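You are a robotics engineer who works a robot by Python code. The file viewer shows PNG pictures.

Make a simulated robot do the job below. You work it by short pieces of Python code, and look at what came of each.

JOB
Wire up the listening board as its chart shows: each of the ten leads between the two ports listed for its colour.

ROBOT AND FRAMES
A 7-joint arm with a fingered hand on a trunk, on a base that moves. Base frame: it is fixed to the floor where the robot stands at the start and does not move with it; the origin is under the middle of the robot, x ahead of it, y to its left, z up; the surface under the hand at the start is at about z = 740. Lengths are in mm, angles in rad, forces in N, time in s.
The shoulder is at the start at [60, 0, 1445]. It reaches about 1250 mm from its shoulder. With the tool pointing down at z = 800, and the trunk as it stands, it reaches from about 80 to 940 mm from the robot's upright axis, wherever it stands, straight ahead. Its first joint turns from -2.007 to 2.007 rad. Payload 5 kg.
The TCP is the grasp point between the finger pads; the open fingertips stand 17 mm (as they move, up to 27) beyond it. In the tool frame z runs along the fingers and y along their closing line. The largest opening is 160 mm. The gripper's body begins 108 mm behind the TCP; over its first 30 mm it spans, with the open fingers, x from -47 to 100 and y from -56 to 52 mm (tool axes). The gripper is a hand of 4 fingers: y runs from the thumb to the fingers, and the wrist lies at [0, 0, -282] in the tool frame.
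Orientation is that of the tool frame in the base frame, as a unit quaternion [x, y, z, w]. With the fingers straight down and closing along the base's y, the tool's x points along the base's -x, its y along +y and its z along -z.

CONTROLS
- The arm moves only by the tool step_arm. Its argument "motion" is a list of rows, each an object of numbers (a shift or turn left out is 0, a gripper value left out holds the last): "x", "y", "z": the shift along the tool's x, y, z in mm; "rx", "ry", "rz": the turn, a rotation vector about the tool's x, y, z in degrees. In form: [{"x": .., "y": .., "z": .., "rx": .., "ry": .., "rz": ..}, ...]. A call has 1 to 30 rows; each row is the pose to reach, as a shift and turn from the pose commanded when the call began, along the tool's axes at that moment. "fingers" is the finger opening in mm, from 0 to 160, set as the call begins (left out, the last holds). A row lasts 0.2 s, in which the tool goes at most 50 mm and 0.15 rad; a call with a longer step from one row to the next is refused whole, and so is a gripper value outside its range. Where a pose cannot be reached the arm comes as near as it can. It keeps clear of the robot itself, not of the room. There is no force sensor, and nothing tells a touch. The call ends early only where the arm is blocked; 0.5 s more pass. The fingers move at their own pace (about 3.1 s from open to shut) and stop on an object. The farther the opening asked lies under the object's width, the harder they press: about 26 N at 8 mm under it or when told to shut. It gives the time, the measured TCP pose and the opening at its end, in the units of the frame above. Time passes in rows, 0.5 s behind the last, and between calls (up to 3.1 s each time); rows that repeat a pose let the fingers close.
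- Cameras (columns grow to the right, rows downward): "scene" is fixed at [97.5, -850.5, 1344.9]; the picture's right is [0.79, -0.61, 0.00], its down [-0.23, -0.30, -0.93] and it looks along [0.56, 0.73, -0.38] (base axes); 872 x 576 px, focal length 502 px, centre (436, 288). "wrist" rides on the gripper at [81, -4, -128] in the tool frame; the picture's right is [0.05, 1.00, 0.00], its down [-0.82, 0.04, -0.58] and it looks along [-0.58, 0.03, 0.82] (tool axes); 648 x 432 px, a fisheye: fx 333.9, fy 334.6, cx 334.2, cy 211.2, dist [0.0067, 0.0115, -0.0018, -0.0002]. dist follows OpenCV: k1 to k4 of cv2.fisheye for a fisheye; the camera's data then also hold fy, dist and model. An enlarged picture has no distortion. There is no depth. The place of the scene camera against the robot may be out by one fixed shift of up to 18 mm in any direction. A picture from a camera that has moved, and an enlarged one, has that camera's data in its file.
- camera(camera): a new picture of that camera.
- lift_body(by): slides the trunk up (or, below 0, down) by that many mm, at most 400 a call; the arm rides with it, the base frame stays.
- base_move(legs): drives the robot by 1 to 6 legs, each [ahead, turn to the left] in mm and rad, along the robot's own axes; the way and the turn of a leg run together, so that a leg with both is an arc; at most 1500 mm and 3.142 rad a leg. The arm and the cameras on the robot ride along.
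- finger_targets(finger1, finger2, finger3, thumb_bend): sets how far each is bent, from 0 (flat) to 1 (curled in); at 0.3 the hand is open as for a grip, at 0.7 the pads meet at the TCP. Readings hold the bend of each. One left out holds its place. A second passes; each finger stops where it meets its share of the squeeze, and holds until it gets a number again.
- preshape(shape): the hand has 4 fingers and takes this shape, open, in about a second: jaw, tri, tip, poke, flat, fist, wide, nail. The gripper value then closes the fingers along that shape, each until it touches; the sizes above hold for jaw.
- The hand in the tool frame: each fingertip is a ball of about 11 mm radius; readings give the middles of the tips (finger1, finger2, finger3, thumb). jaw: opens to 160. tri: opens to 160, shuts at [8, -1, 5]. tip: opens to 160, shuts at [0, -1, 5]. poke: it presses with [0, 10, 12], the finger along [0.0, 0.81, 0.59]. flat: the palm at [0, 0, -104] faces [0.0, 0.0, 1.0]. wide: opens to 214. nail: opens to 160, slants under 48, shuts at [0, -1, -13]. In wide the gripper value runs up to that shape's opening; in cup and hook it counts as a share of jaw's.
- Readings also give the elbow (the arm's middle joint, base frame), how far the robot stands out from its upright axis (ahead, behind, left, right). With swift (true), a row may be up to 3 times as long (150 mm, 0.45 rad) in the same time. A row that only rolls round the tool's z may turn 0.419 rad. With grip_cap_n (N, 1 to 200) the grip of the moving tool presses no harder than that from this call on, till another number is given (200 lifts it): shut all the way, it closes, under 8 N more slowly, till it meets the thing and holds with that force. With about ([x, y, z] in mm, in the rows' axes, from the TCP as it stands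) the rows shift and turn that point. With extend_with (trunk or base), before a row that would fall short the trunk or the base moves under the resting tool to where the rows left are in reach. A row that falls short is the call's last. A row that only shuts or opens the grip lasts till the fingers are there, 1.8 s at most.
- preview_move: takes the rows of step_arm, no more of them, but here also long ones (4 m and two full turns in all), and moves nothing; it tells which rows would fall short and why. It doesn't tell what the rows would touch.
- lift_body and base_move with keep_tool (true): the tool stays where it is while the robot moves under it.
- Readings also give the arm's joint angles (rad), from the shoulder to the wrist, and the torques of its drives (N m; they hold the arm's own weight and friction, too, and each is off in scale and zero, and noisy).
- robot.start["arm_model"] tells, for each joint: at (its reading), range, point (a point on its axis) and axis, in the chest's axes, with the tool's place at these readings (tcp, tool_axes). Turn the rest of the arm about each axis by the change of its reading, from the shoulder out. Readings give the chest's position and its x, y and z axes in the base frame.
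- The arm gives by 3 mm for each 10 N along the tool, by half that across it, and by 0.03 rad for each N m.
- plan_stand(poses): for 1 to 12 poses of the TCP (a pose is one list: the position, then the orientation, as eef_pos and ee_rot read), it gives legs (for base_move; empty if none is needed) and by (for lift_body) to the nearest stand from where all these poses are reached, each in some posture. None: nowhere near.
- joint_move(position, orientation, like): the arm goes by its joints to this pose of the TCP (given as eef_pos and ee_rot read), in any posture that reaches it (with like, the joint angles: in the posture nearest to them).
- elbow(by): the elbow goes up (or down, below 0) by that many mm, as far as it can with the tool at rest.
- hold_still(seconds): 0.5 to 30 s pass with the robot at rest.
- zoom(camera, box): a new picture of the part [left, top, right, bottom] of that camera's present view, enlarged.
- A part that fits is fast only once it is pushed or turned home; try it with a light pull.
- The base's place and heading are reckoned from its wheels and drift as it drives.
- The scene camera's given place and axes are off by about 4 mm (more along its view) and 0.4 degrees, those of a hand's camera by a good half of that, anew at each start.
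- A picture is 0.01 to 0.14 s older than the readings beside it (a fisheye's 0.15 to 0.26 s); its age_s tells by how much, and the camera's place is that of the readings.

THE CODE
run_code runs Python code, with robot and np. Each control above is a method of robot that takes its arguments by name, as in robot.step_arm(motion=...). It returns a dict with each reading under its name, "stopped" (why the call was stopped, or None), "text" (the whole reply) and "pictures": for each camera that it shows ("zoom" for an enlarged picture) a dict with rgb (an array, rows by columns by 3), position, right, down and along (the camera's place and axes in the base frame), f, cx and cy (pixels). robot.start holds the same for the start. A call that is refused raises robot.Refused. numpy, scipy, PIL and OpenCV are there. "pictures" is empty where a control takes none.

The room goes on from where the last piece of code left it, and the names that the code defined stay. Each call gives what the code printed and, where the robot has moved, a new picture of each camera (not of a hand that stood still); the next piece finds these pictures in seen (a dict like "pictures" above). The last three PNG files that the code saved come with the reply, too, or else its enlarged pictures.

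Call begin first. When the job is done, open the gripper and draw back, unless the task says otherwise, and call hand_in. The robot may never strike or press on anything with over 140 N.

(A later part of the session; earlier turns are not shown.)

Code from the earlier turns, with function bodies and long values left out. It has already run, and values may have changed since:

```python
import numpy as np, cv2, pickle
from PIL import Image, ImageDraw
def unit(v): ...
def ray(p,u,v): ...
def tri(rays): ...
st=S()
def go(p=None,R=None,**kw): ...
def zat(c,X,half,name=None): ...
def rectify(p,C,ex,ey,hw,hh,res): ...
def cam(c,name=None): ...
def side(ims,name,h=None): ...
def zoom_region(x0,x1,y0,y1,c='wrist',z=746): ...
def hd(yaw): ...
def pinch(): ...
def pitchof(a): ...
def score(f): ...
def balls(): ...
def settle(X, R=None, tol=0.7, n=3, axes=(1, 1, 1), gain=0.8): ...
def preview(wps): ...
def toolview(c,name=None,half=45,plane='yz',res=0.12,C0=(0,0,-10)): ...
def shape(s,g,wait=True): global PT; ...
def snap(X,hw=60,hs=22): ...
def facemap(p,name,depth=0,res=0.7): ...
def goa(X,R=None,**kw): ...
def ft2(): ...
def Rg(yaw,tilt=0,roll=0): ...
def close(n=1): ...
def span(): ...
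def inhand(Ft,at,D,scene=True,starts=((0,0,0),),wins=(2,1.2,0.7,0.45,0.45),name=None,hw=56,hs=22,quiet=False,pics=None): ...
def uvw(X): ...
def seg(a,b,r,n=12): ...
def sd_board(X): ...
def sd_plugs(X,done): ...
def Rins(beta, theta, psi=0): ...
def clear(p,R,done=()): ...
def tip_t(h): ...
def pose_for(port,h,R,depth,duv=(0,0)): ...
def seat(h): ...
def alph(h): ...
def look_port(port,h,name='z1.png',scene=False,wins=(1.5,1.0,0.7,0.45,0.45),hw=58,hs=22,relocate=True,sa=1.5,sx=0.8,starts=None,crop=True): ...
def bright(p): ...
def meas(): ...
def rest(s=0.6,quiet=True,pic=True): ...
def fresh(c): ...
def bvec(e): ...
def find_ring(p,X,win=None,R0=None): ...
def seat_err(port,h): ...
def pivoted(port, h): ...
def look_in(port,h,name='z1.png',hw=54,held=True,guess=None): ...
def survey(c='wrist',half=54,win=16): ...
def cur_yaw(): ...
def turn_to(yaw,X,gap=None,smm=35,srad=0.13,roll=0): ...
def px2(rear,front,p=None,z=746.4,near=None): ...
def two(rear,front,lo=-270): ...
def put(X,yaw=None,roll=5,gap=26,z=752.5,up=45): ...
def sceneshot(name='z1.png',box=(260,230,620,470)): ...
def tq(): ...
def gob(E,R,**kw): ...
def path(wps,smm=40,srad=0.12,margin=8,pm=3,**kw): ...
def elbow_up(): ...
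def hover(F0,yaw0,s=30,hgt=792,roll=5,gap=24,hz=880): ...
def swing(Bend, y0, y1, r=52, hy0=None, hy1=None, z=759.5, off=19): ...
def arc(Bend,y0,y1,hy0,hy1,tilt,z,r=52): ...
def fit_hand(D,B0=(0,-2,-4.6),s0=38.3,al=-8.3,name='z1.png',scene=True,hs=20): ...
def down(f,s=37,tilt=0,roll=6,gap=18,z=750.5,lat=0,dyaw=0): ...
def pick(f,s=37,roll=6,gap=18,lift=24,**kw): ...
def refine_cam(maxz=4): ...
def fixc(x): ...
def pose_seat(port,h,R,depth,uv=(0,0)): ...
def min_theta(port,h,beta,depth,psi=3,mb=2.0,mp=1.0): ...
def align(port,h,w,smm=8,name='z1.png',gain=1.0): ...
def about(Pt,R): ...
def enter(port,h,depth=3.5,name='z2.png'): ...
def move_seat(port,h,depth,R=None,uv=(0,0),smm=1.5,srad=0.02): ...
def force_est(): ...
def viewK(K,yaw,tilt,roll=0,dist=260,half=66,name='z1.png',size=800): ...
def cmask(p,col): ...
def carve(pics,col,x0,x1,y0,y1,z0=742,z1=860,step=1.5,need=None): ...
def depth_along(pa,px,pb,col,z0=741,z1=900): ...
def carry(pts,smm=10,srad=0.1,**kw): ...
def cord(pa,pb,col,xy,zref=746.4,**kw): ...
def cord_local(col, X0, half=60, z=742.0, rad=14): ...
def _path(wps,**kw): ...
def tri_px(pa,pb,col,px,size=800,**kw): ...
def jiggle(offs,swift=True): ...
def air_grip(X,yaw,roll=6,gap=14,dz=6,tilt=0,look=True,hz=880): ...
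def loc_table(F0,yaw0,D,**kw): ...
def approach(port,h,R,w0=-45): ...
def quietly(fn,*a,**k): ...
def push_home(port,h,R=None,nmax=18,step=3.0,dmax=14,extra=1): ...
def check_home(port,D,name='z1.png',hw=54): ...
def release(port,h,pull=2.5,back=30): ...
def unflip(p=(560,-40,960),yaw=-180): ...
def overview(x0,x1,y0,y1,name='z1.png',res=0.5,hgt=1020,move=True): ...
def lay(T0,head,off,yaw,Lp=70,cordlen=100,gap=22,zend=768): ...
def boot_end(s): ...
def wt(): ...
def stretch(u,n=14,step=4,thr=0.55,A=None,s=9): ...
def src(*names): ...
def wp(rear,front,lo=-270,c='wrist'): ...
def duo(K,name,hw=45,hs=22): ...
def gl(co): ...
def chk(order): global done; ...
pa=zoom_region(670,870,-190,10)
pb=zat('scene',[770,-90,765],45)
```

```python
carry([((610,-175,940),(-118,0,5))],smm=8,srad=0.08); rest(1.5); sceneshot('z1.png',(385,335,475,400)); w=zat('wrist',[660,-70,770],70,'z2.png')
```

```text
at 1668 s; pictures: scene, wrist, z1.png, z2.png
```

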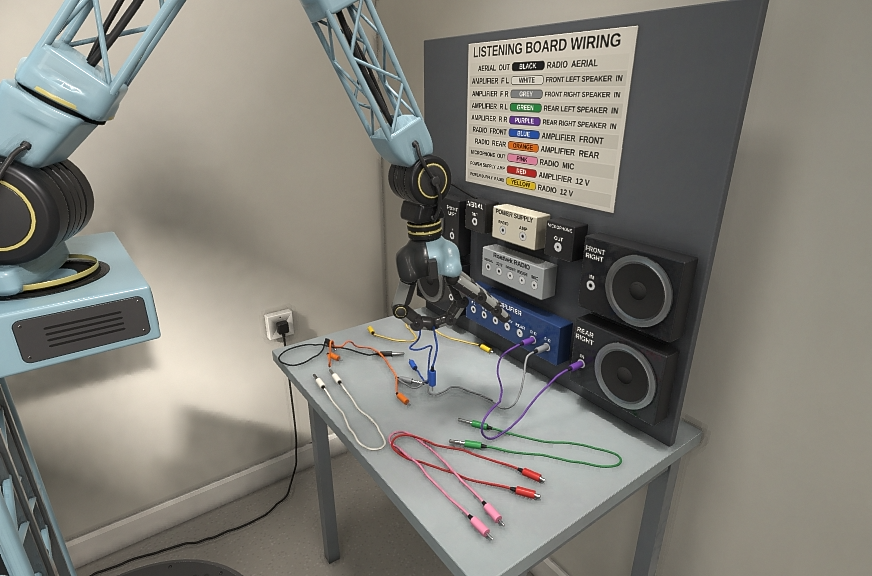

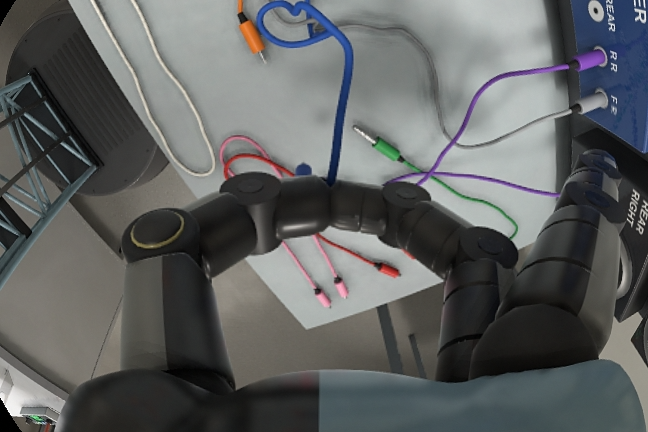

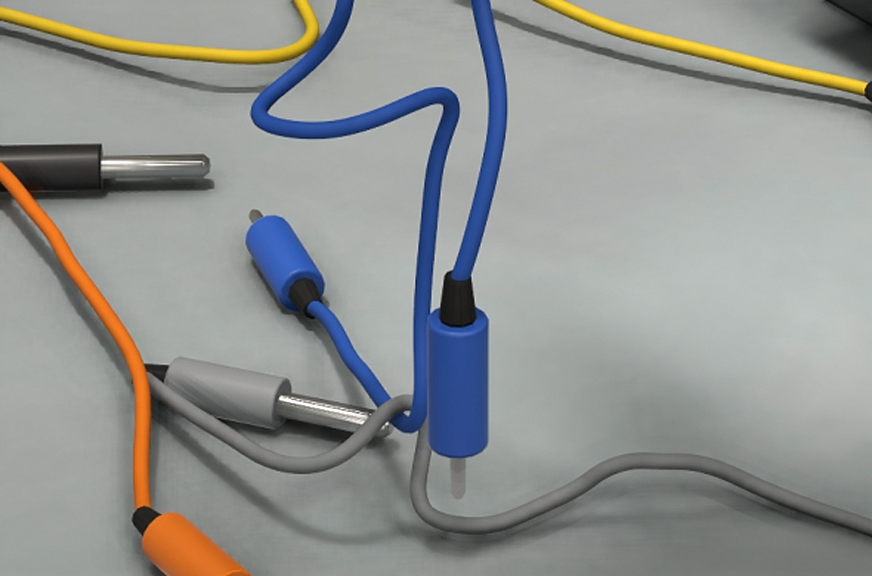

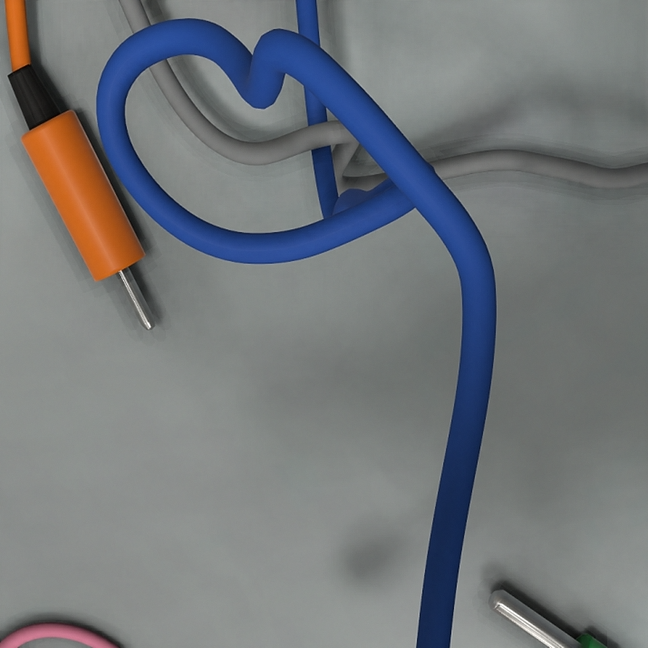

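```python
carry([((630,-150,1060),(-118,0,5))],smm=8,srad=0.08); rest(1.0); sceneshot('z1.png',(365,290,505,410))
```

```text
at 1673 s; pictures: scene, wrist, z1.png
```

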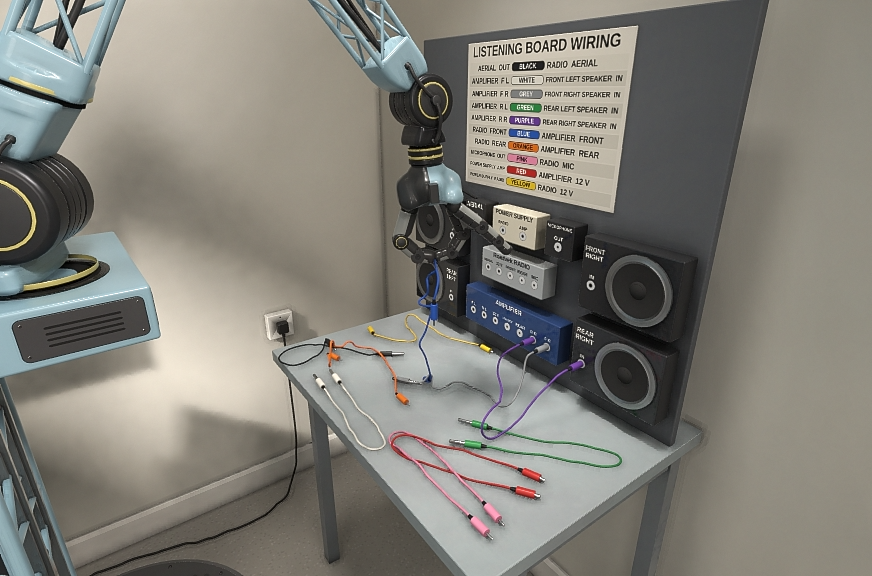

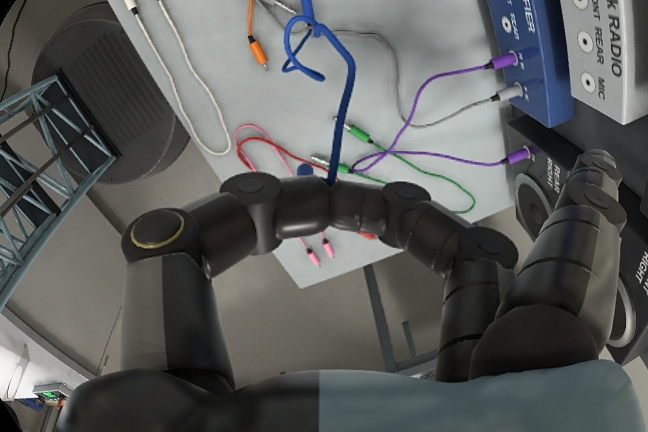

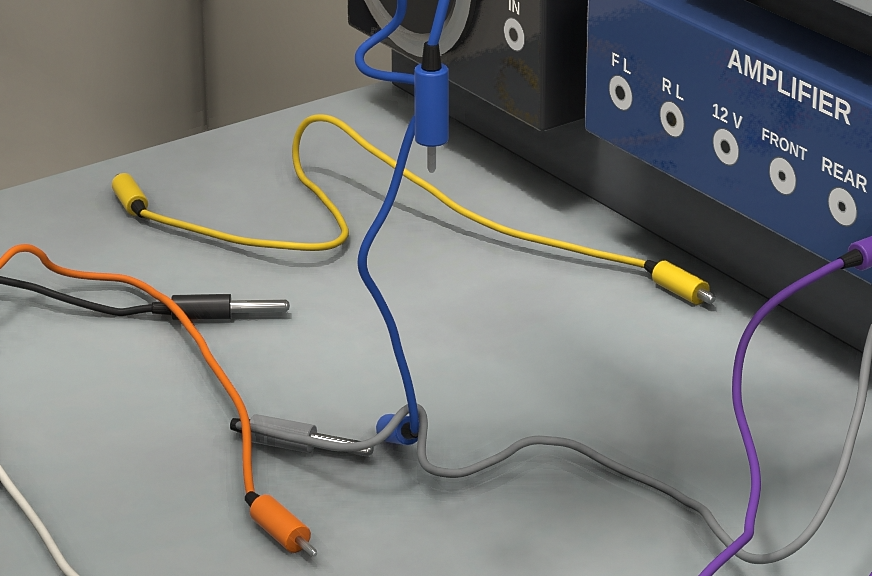

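```python
carry([((630,-175,1150),(-118,0,5))],smm=7,srad=0.08); rest(1.0); sceneshot('z1.png',(365,290,505,410))
```

```text
at 1678 s; pictures: scene, wrist, z1.png
```

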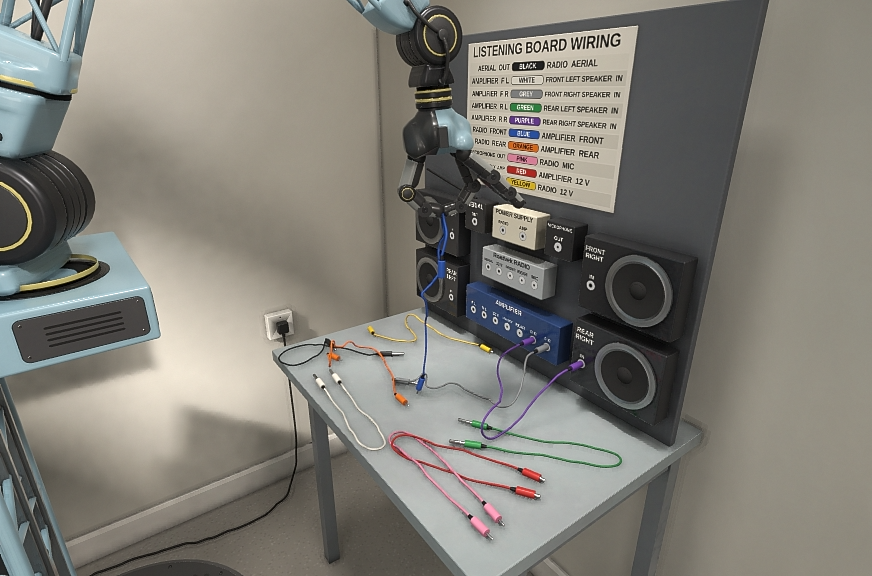

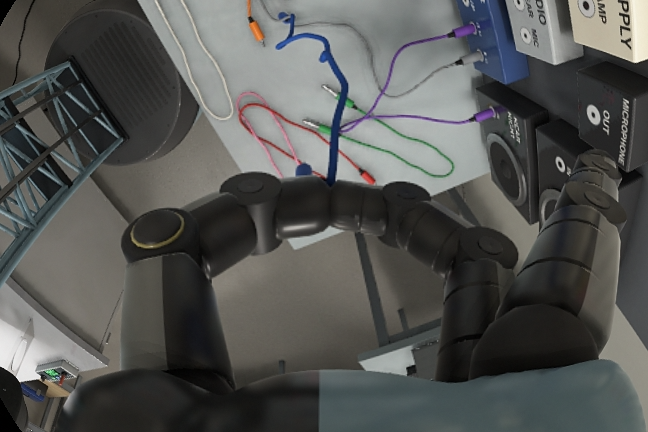

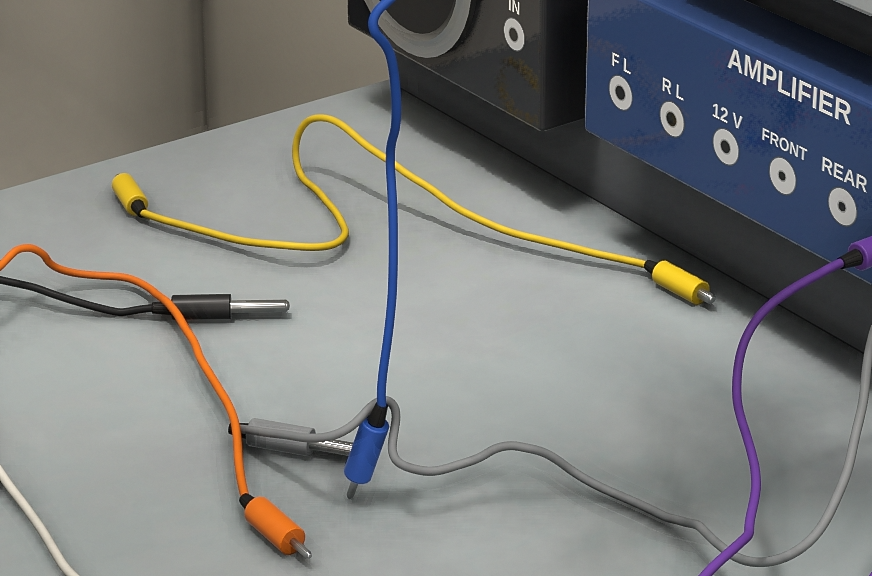

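```python
carry([((630,-175,1215),(-118,0,5)),((660,-130,1215),(-60,0,0)),((690,-100,1215),(-10,0,0))],smm=10,srad=0.06); rest(2.0); sceneshot('z1.png',(340,170,580,410)); print(pinch())
```

```text
[ 689.01 -101.5  1213.85]
at 1688 s; pictures: scene, wrist, z1.png
```

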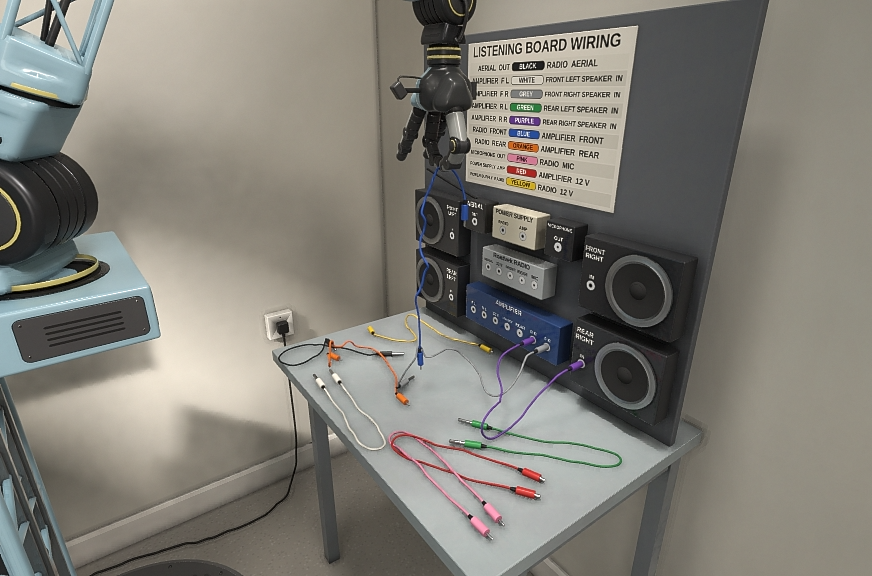

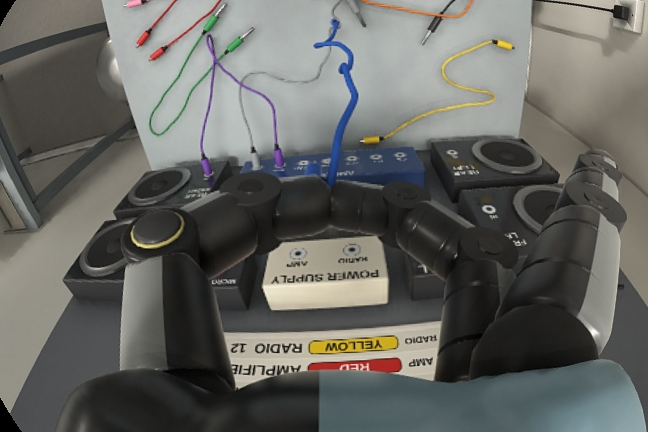

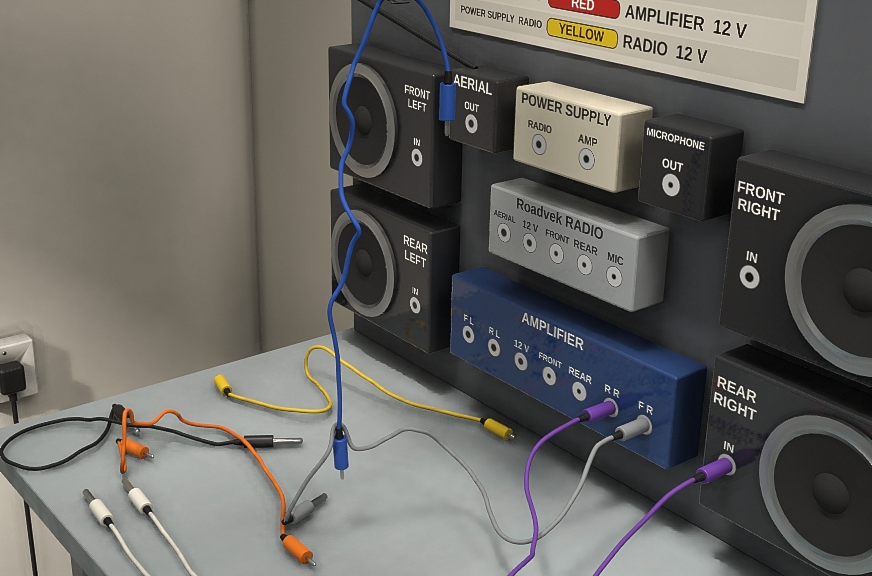

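```python
sc,wr=seen['scene'],seen['wrist']
K=tri([ray(sc,420,349),ray(wr,335,24)]); print(K); K=K[0]
a1=duo(K,'z1.png',26,18)
```

```text
(array([637.17, -94.42, 830.81]), [0.813439589226327, 0.81343958922616])
at 1688 s; pictures: z1.png
```

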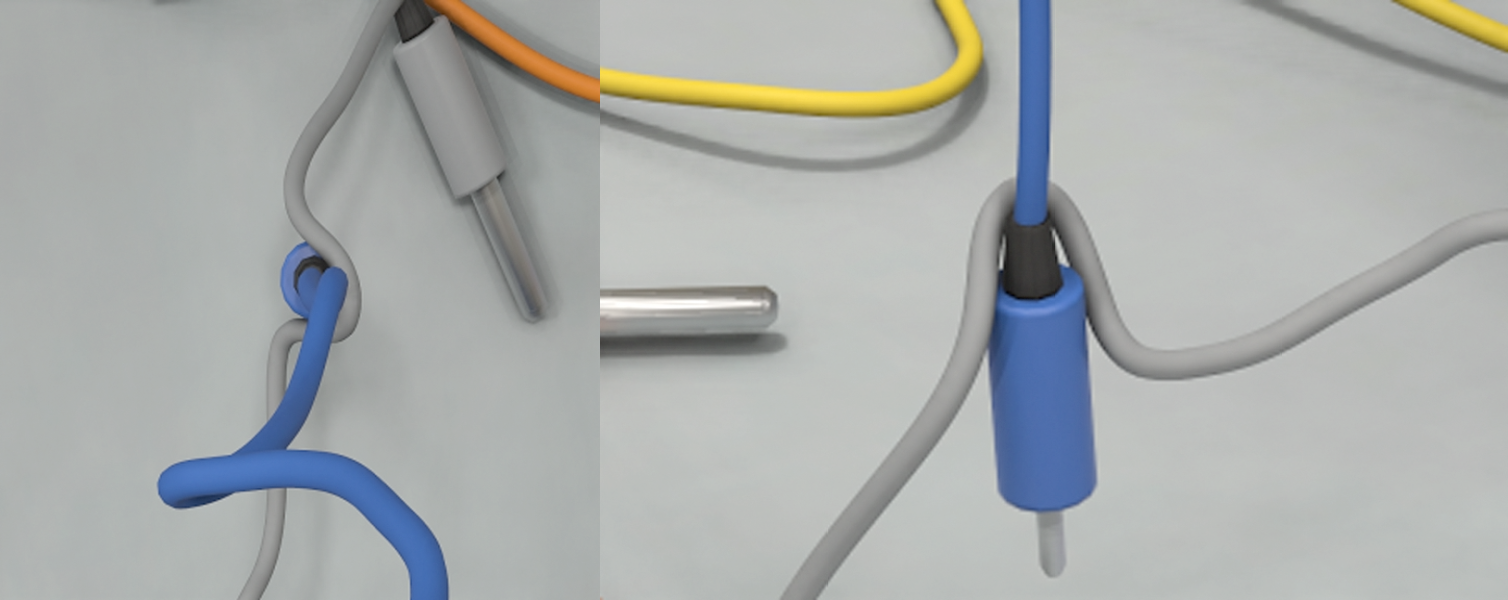

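```python
carry([((690,-100,1185),(-10,0,0))],smm=10)
carry([((680,-230,1180),(-10,0,0))],smm=45); rest(2.5); sceneshot('z1.png',(365,290,545,430))
```

```text
at 1693 s; pictures: scene, wrist, z1.png
```

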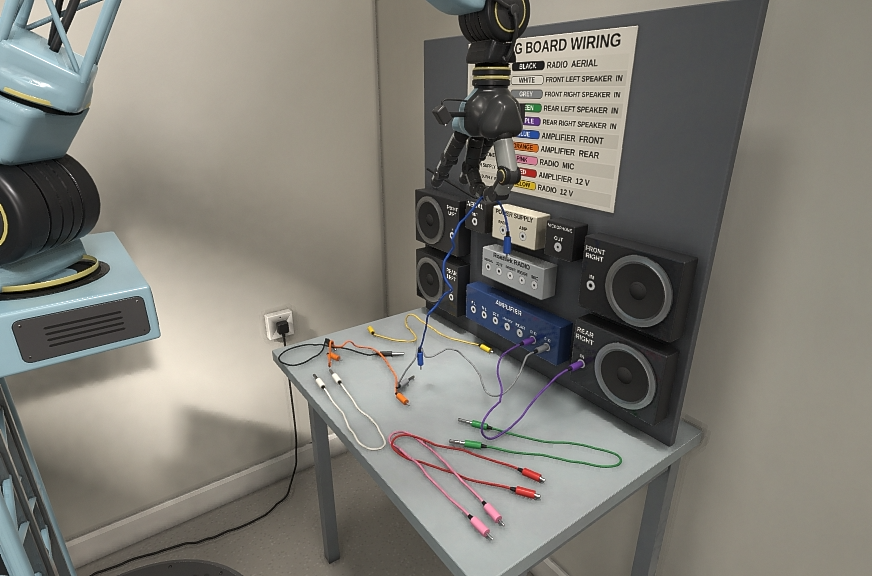

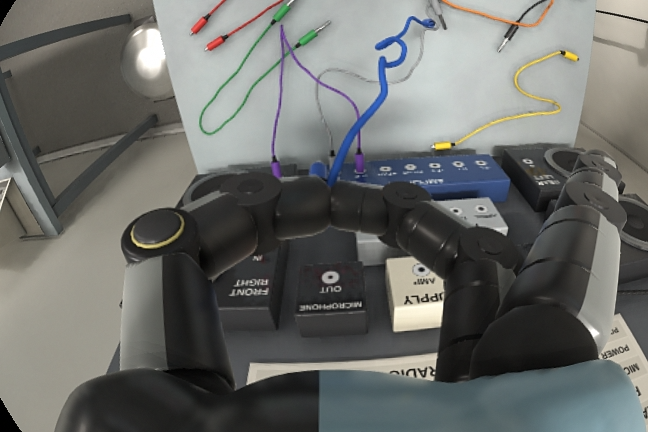

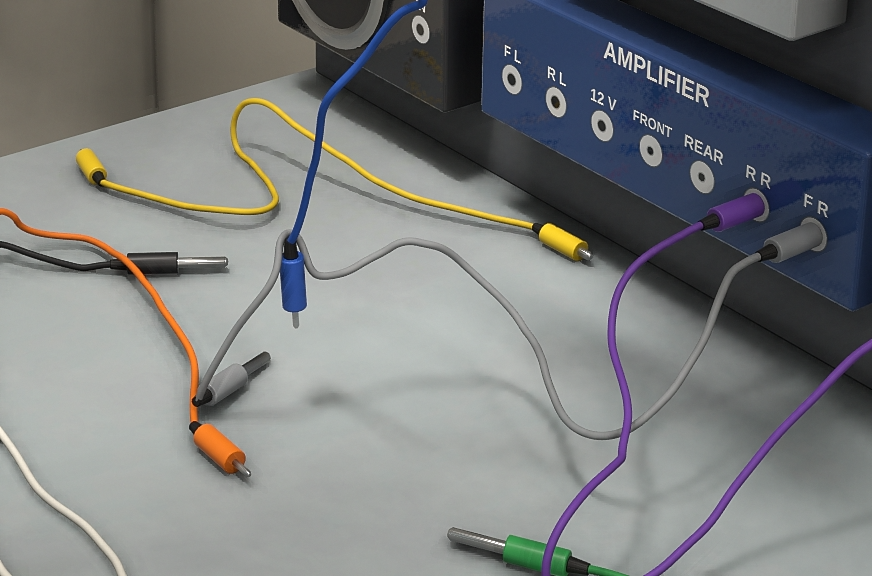

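```python
carry([((640,-330,1120),(-10,0,0))],smm=15); rest(2.0); sceneshot('z1.png',(365,290,545,430))
```

```text
at 1697 s; pictures: scene, wrist, z1.png
```

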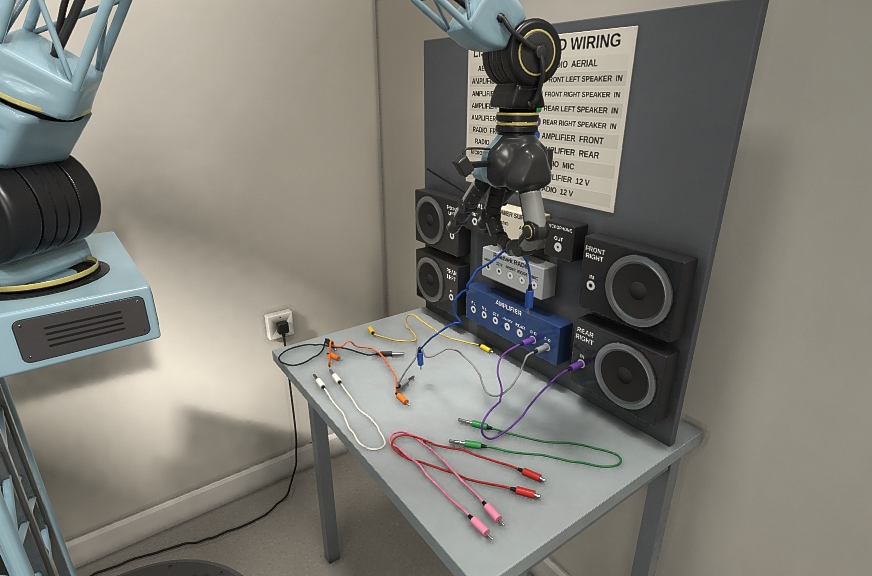

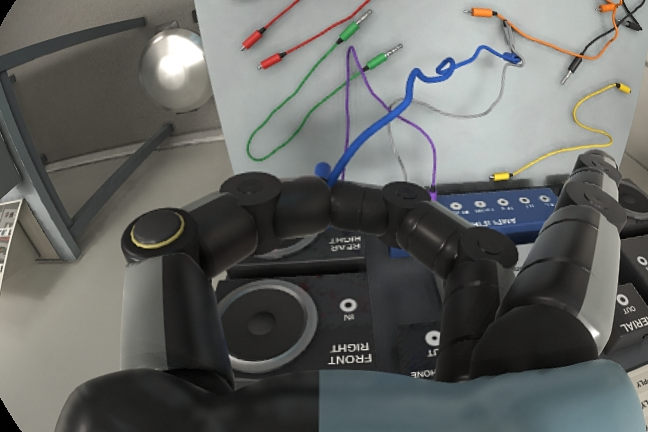

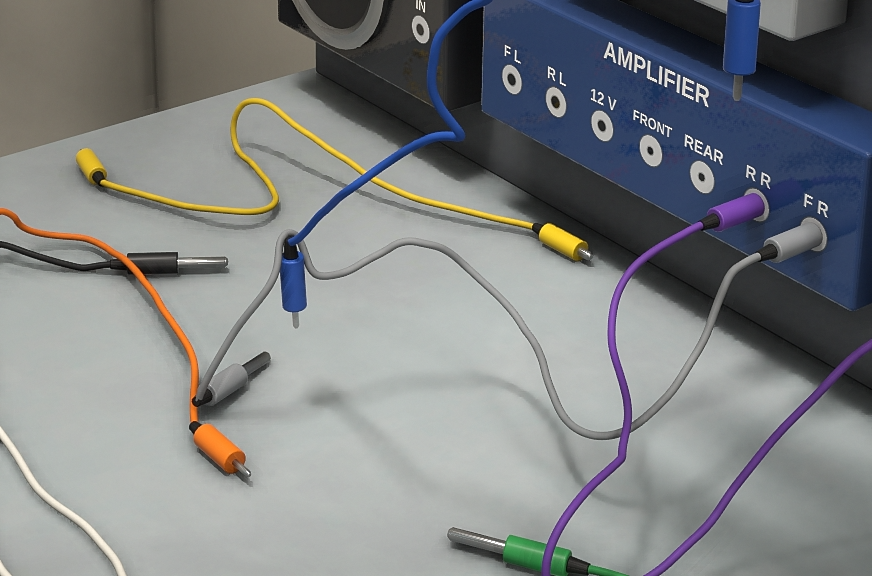

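```python
d_=unit(np.array([0,-1,0.45])); tq()
for i in range(3):
    go(st.p+d_*20,smm=5,quiet=True); tq()
rest(1.5); sceneshot('z1.png',(365,290,545,430))
```

```text
[-0.8, -34.28, 5.34, -11.91, -0.3, 0.12, -0.19] defl [-1.97 -1.48 -0.27] span 15.7
[-0.72, -34.7, 5.21, -12.22, -0.3, -0.07, -0.2] defl [ 1.01  0.45 -0.01] span 15.7
[-0.74, -35.42, 5.98, -13.0, -0.14, 0.01, -0.22] defl [-1.49 -2.02  0.19] span 15.7
[-0.53, -35.33, 5.7, -13.15, -0.17, 0.06, -0.27] defl [ 0.61 -0.78 -0.22] span 15.7
at 1702 s; pictures: scene, wrist, z1.png
```

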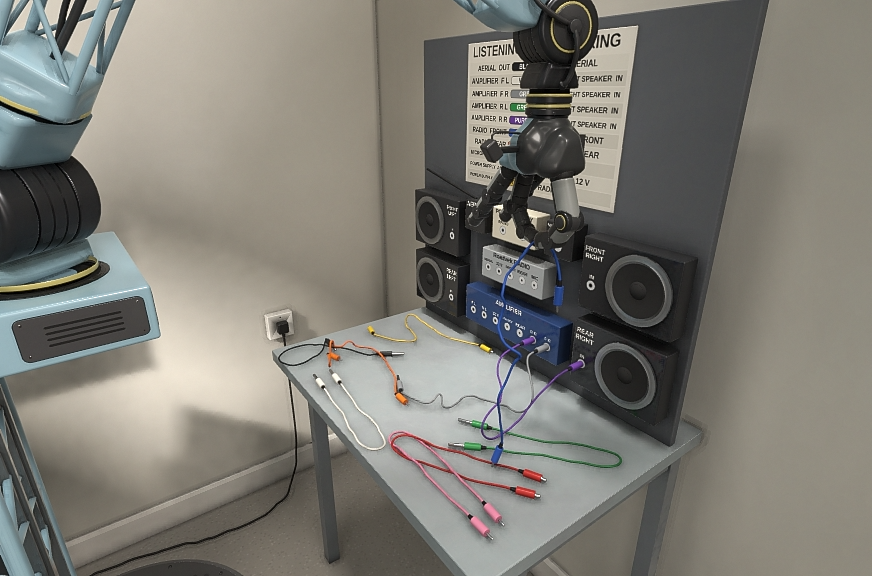

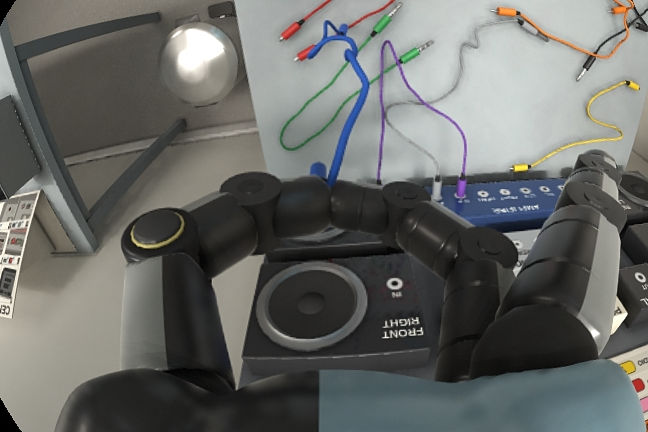

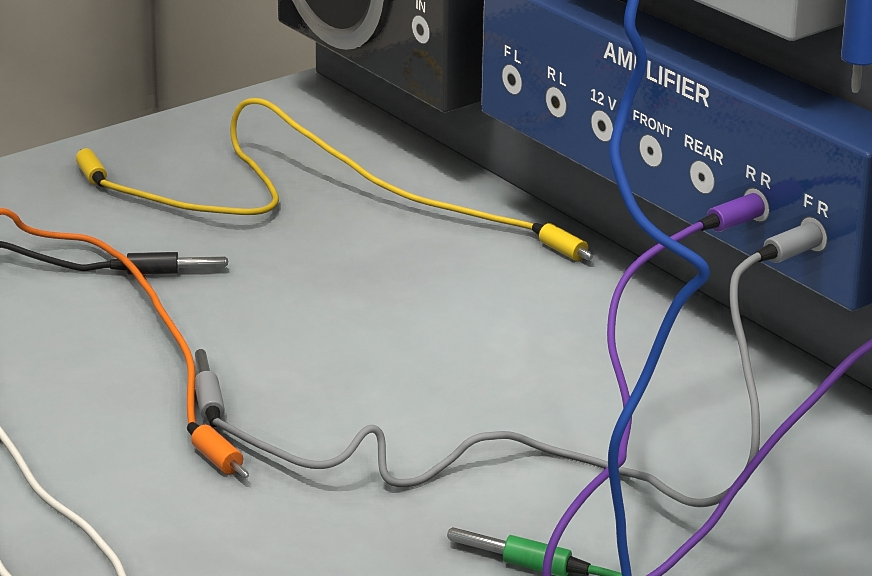

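```python
carry([((630,-375,1290),(-10,0,0)),((700,-110,1290),(-10,0,0)),((745,-100,1215),(-10,0,0))],smm=12); rest(3.0); sceneshot('z1.png',(340,170,580,410)); print(pinch())
```

```text
[ 745.85 -100.11 1214.34]
at 1715 s; pictures: scene, wrist, z1.png
```

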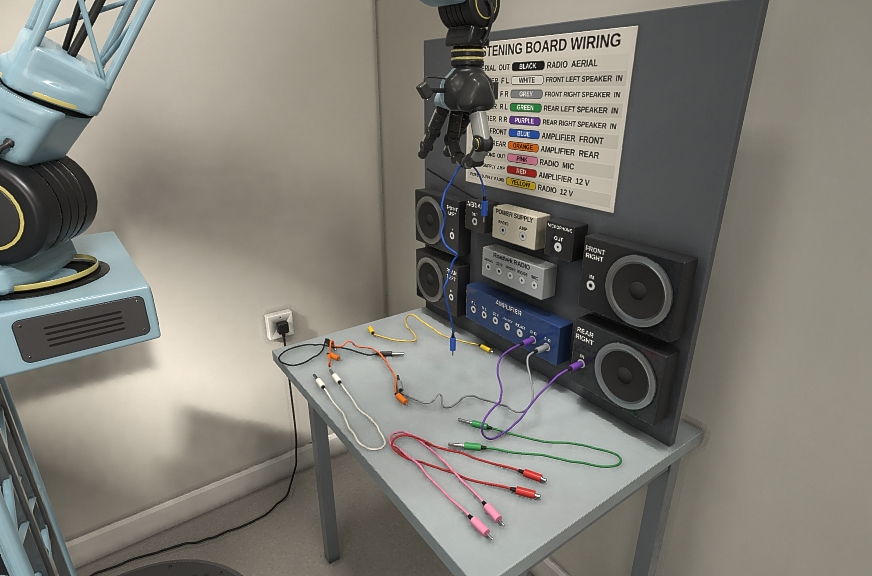

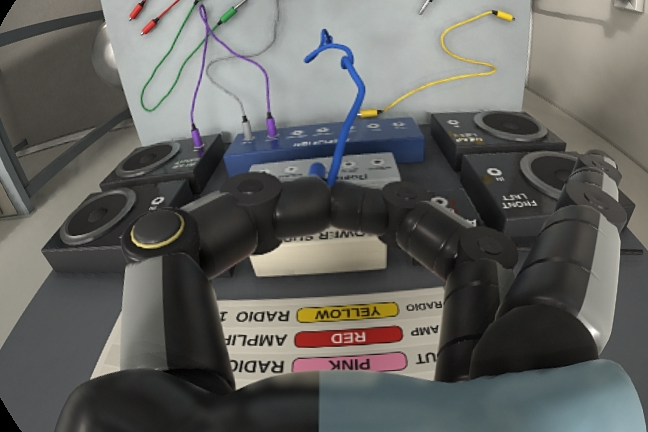

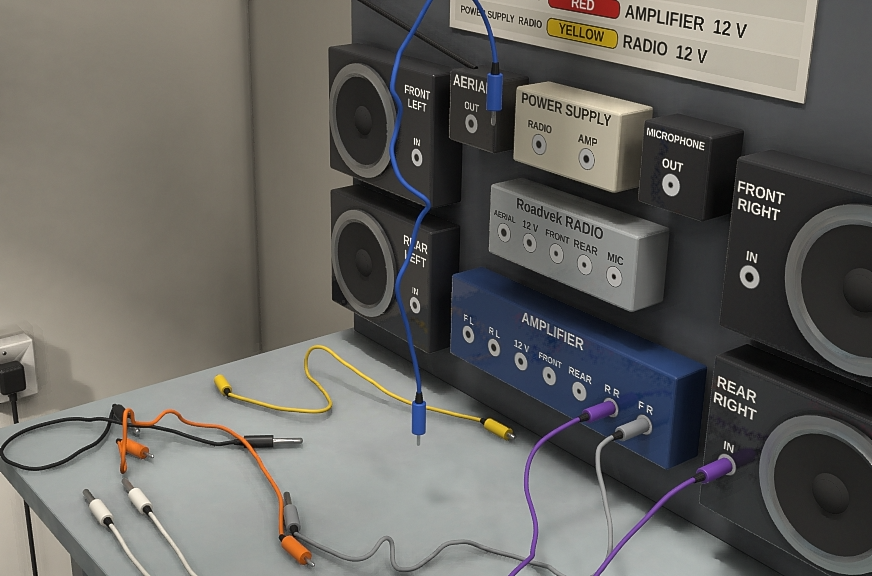

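```python
sc,wr=seen['scene'],seen['wrist']
T1=tri([ray(sc,453,355),ray(wr,325,33)]); print(T1); T1=T1[0]; Xp=pinch()
L1=Xp[2]-T1[2]; off=(T1-Xp)*[1,1,0]; print(L1,off)
Q0=np.array([712,-150,0.])-off; uu=hd(89); rr=(-10,0,0)
carry([(Q0+[0,0,740+L1+8],rr)],smm=10); rest(1.0,pic=False)
pts=[]
for an in (4,15,30,45,60,72,82,88):
    Lr=L1*(1-0.2*(an/88)**1.5); pts.append((Q0+uu*Lr*np.sin(np.radians(an))+[0,0,max(790,738+Lr*np.cos(np.radians(an)))],rr))
print(pts[-1])
carry(pts,smm=14); rest(); sceneshot('z1.png',(320,270,540,420))
```

```text
(array([ 710.42, -111.16,  798.4 ]), [1.4980082360633649, 1.4980082360634652])
415.9427584670856 [-35.43 -11.06  -0.  ]
(array([753.23, 193.56, 790.  ]), (-10, 0, 0))
at 1729 s; pictures: scene, wrist, z1.png
```

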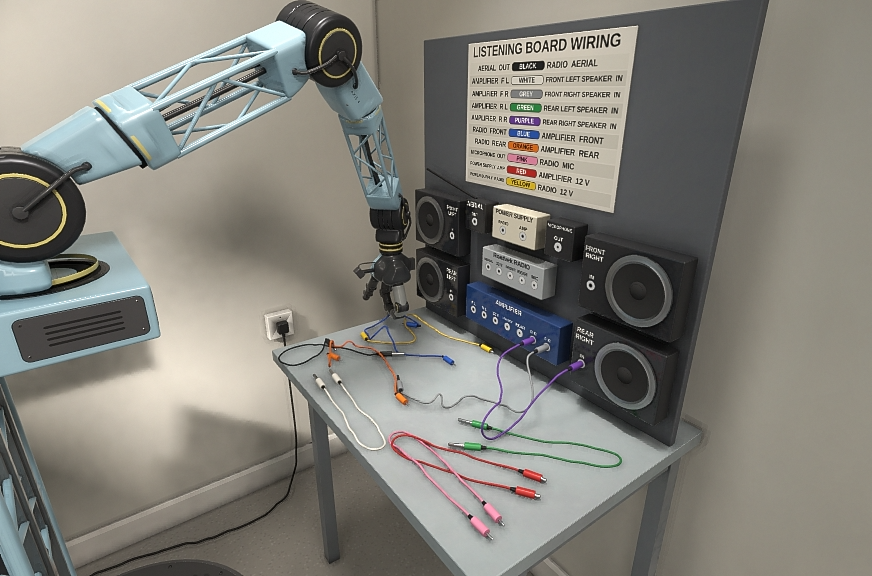

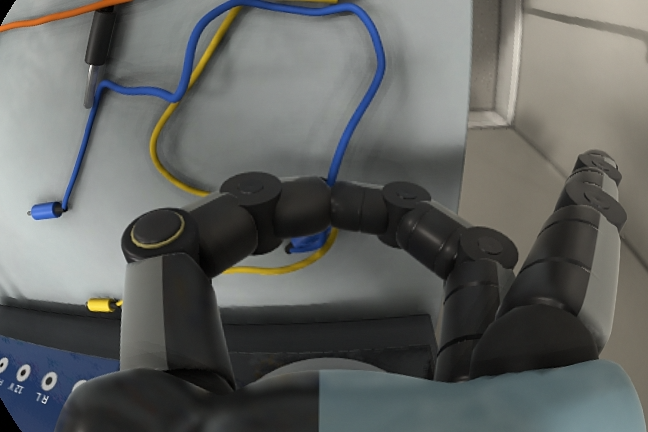

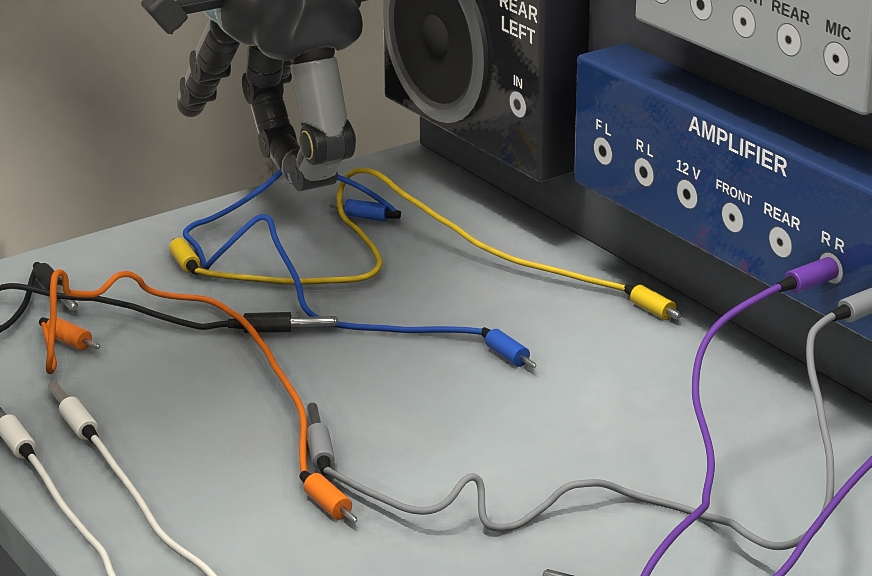

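```python
a1=duo([780,175,755],'z1.png',70,26)
```

```text
at 1732 s; pictures: z1.png
```

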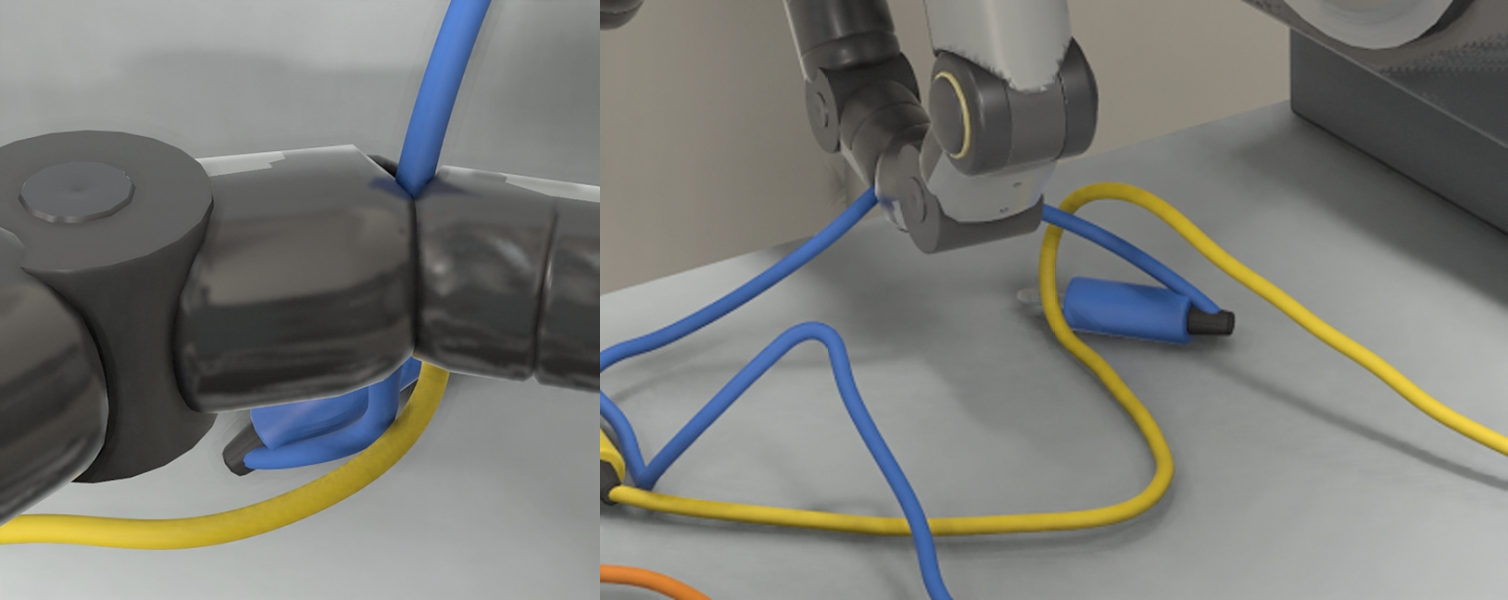

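```python
carry([((750,188,775),rr)],smm=6)
go(fingers=22,quiet=True); go(st.p+[0,0,80],smm=15,quiet=True); rest()
z=overview(520,880,-330,240,res=0.55,hgt=1020)
sceneshot('z2.png',(280,290,560,450))
```

```text
at 1748 s; pictures: scene, wrist, z1.png, z2.png
```

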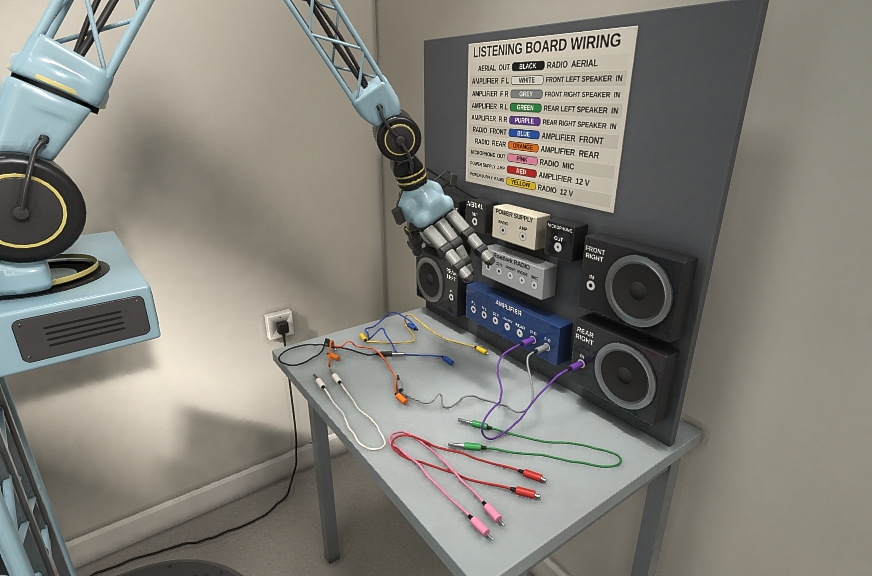

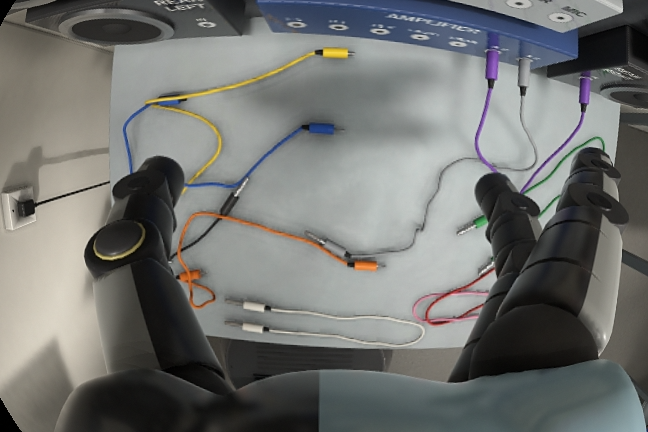

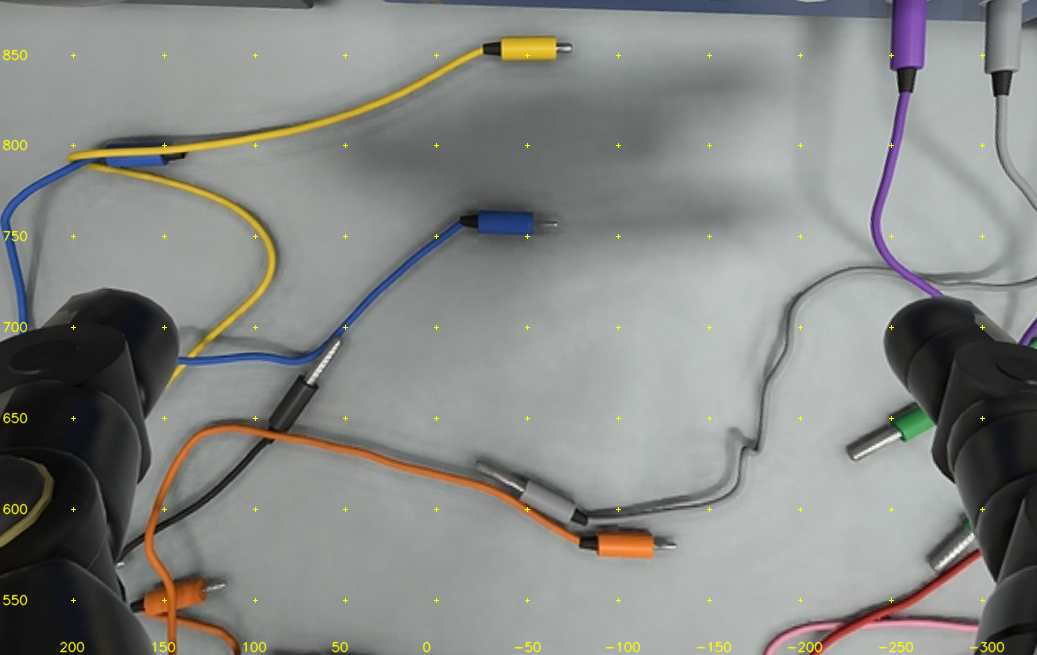

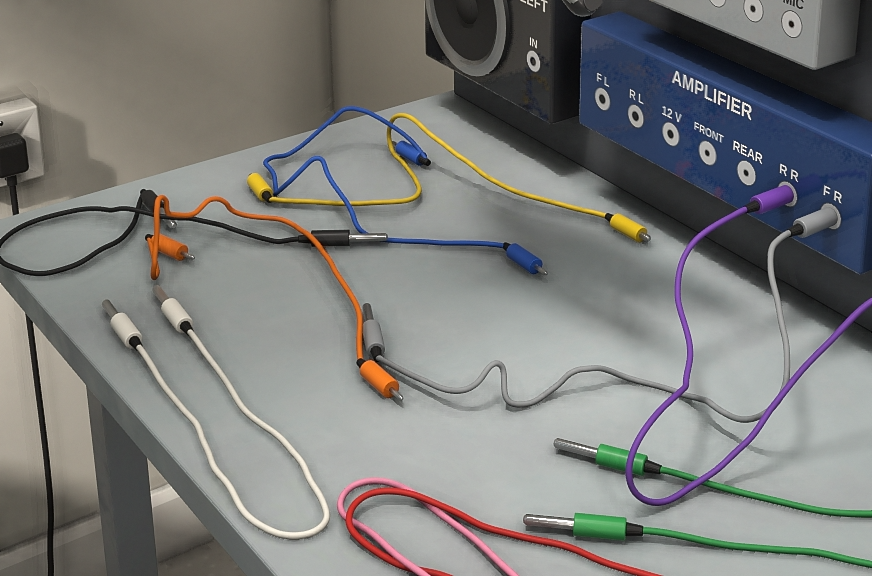

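```python
shape('nail',14)
hover((606,-146),-80,s=0,gap=14,hgt=800)
c_=cord_local('white',(605,-146)) if False else None
w=zat('wrist',[603,-135,745],66,'z1.png'); im,G=rectify(w,[603,-135,742],[0,-1,0],[-1,0,0],50,50,0.15); Image.fromarray(im).save('z2.png'); print(G[0,0],G[-1,-1],im.shape)
```

```text
q [0.365, 0.84, 0.098, 2.079, -0.209, 0.15, -0.274]
[653. -85. 742.] [ 553.1 -184.9  742. ] (667, 667, 3)
at 1759 s; pictures: scene, wrist, z1.png, z2.png
```

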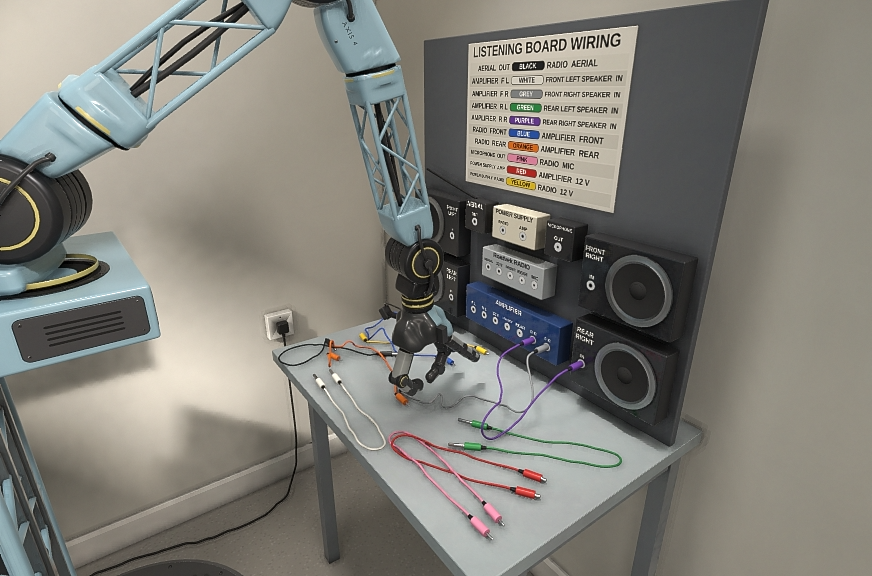

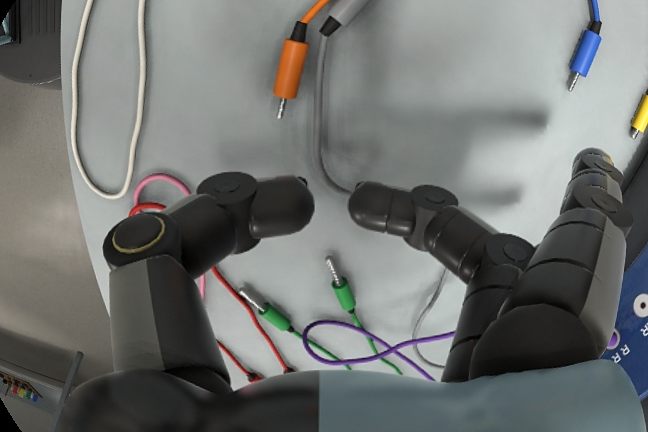

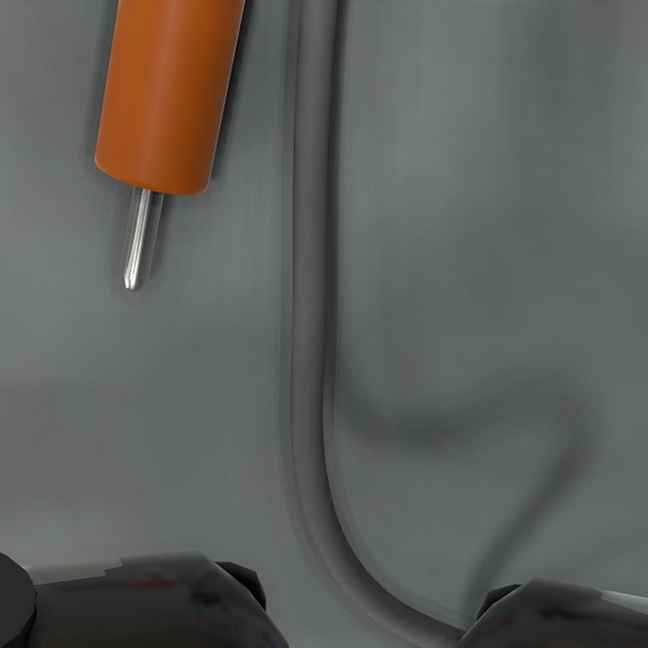

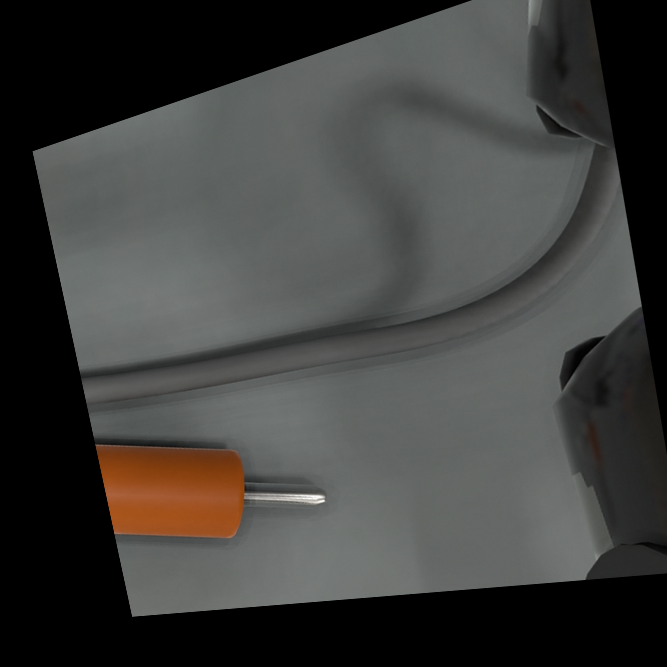

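```python
c_=dict(F=np.array([601.5,-140,742.]),a=hd(-79))
down(c_,s=0,gap=12,z=750.3); close(2)
carry([((606,-150,790),(-79,0,5)),((650,-130,880),(-65,0,0))],smm=10); rest(1.0); sceneshot('z1.png',(340,290,560,440)); print(span())
```

```text
down err along 0.8 left -0.4 z -0.0 tips z [765.48 751.75 766.57 749.88] gap 12.1
closed gap 0.0 span 15.3 [  0.2   4.9 -13. ] [ -0.4 -10.4 -15.5]
15.3
at 1770 s; pictures: scene, wrist, z1.png
```

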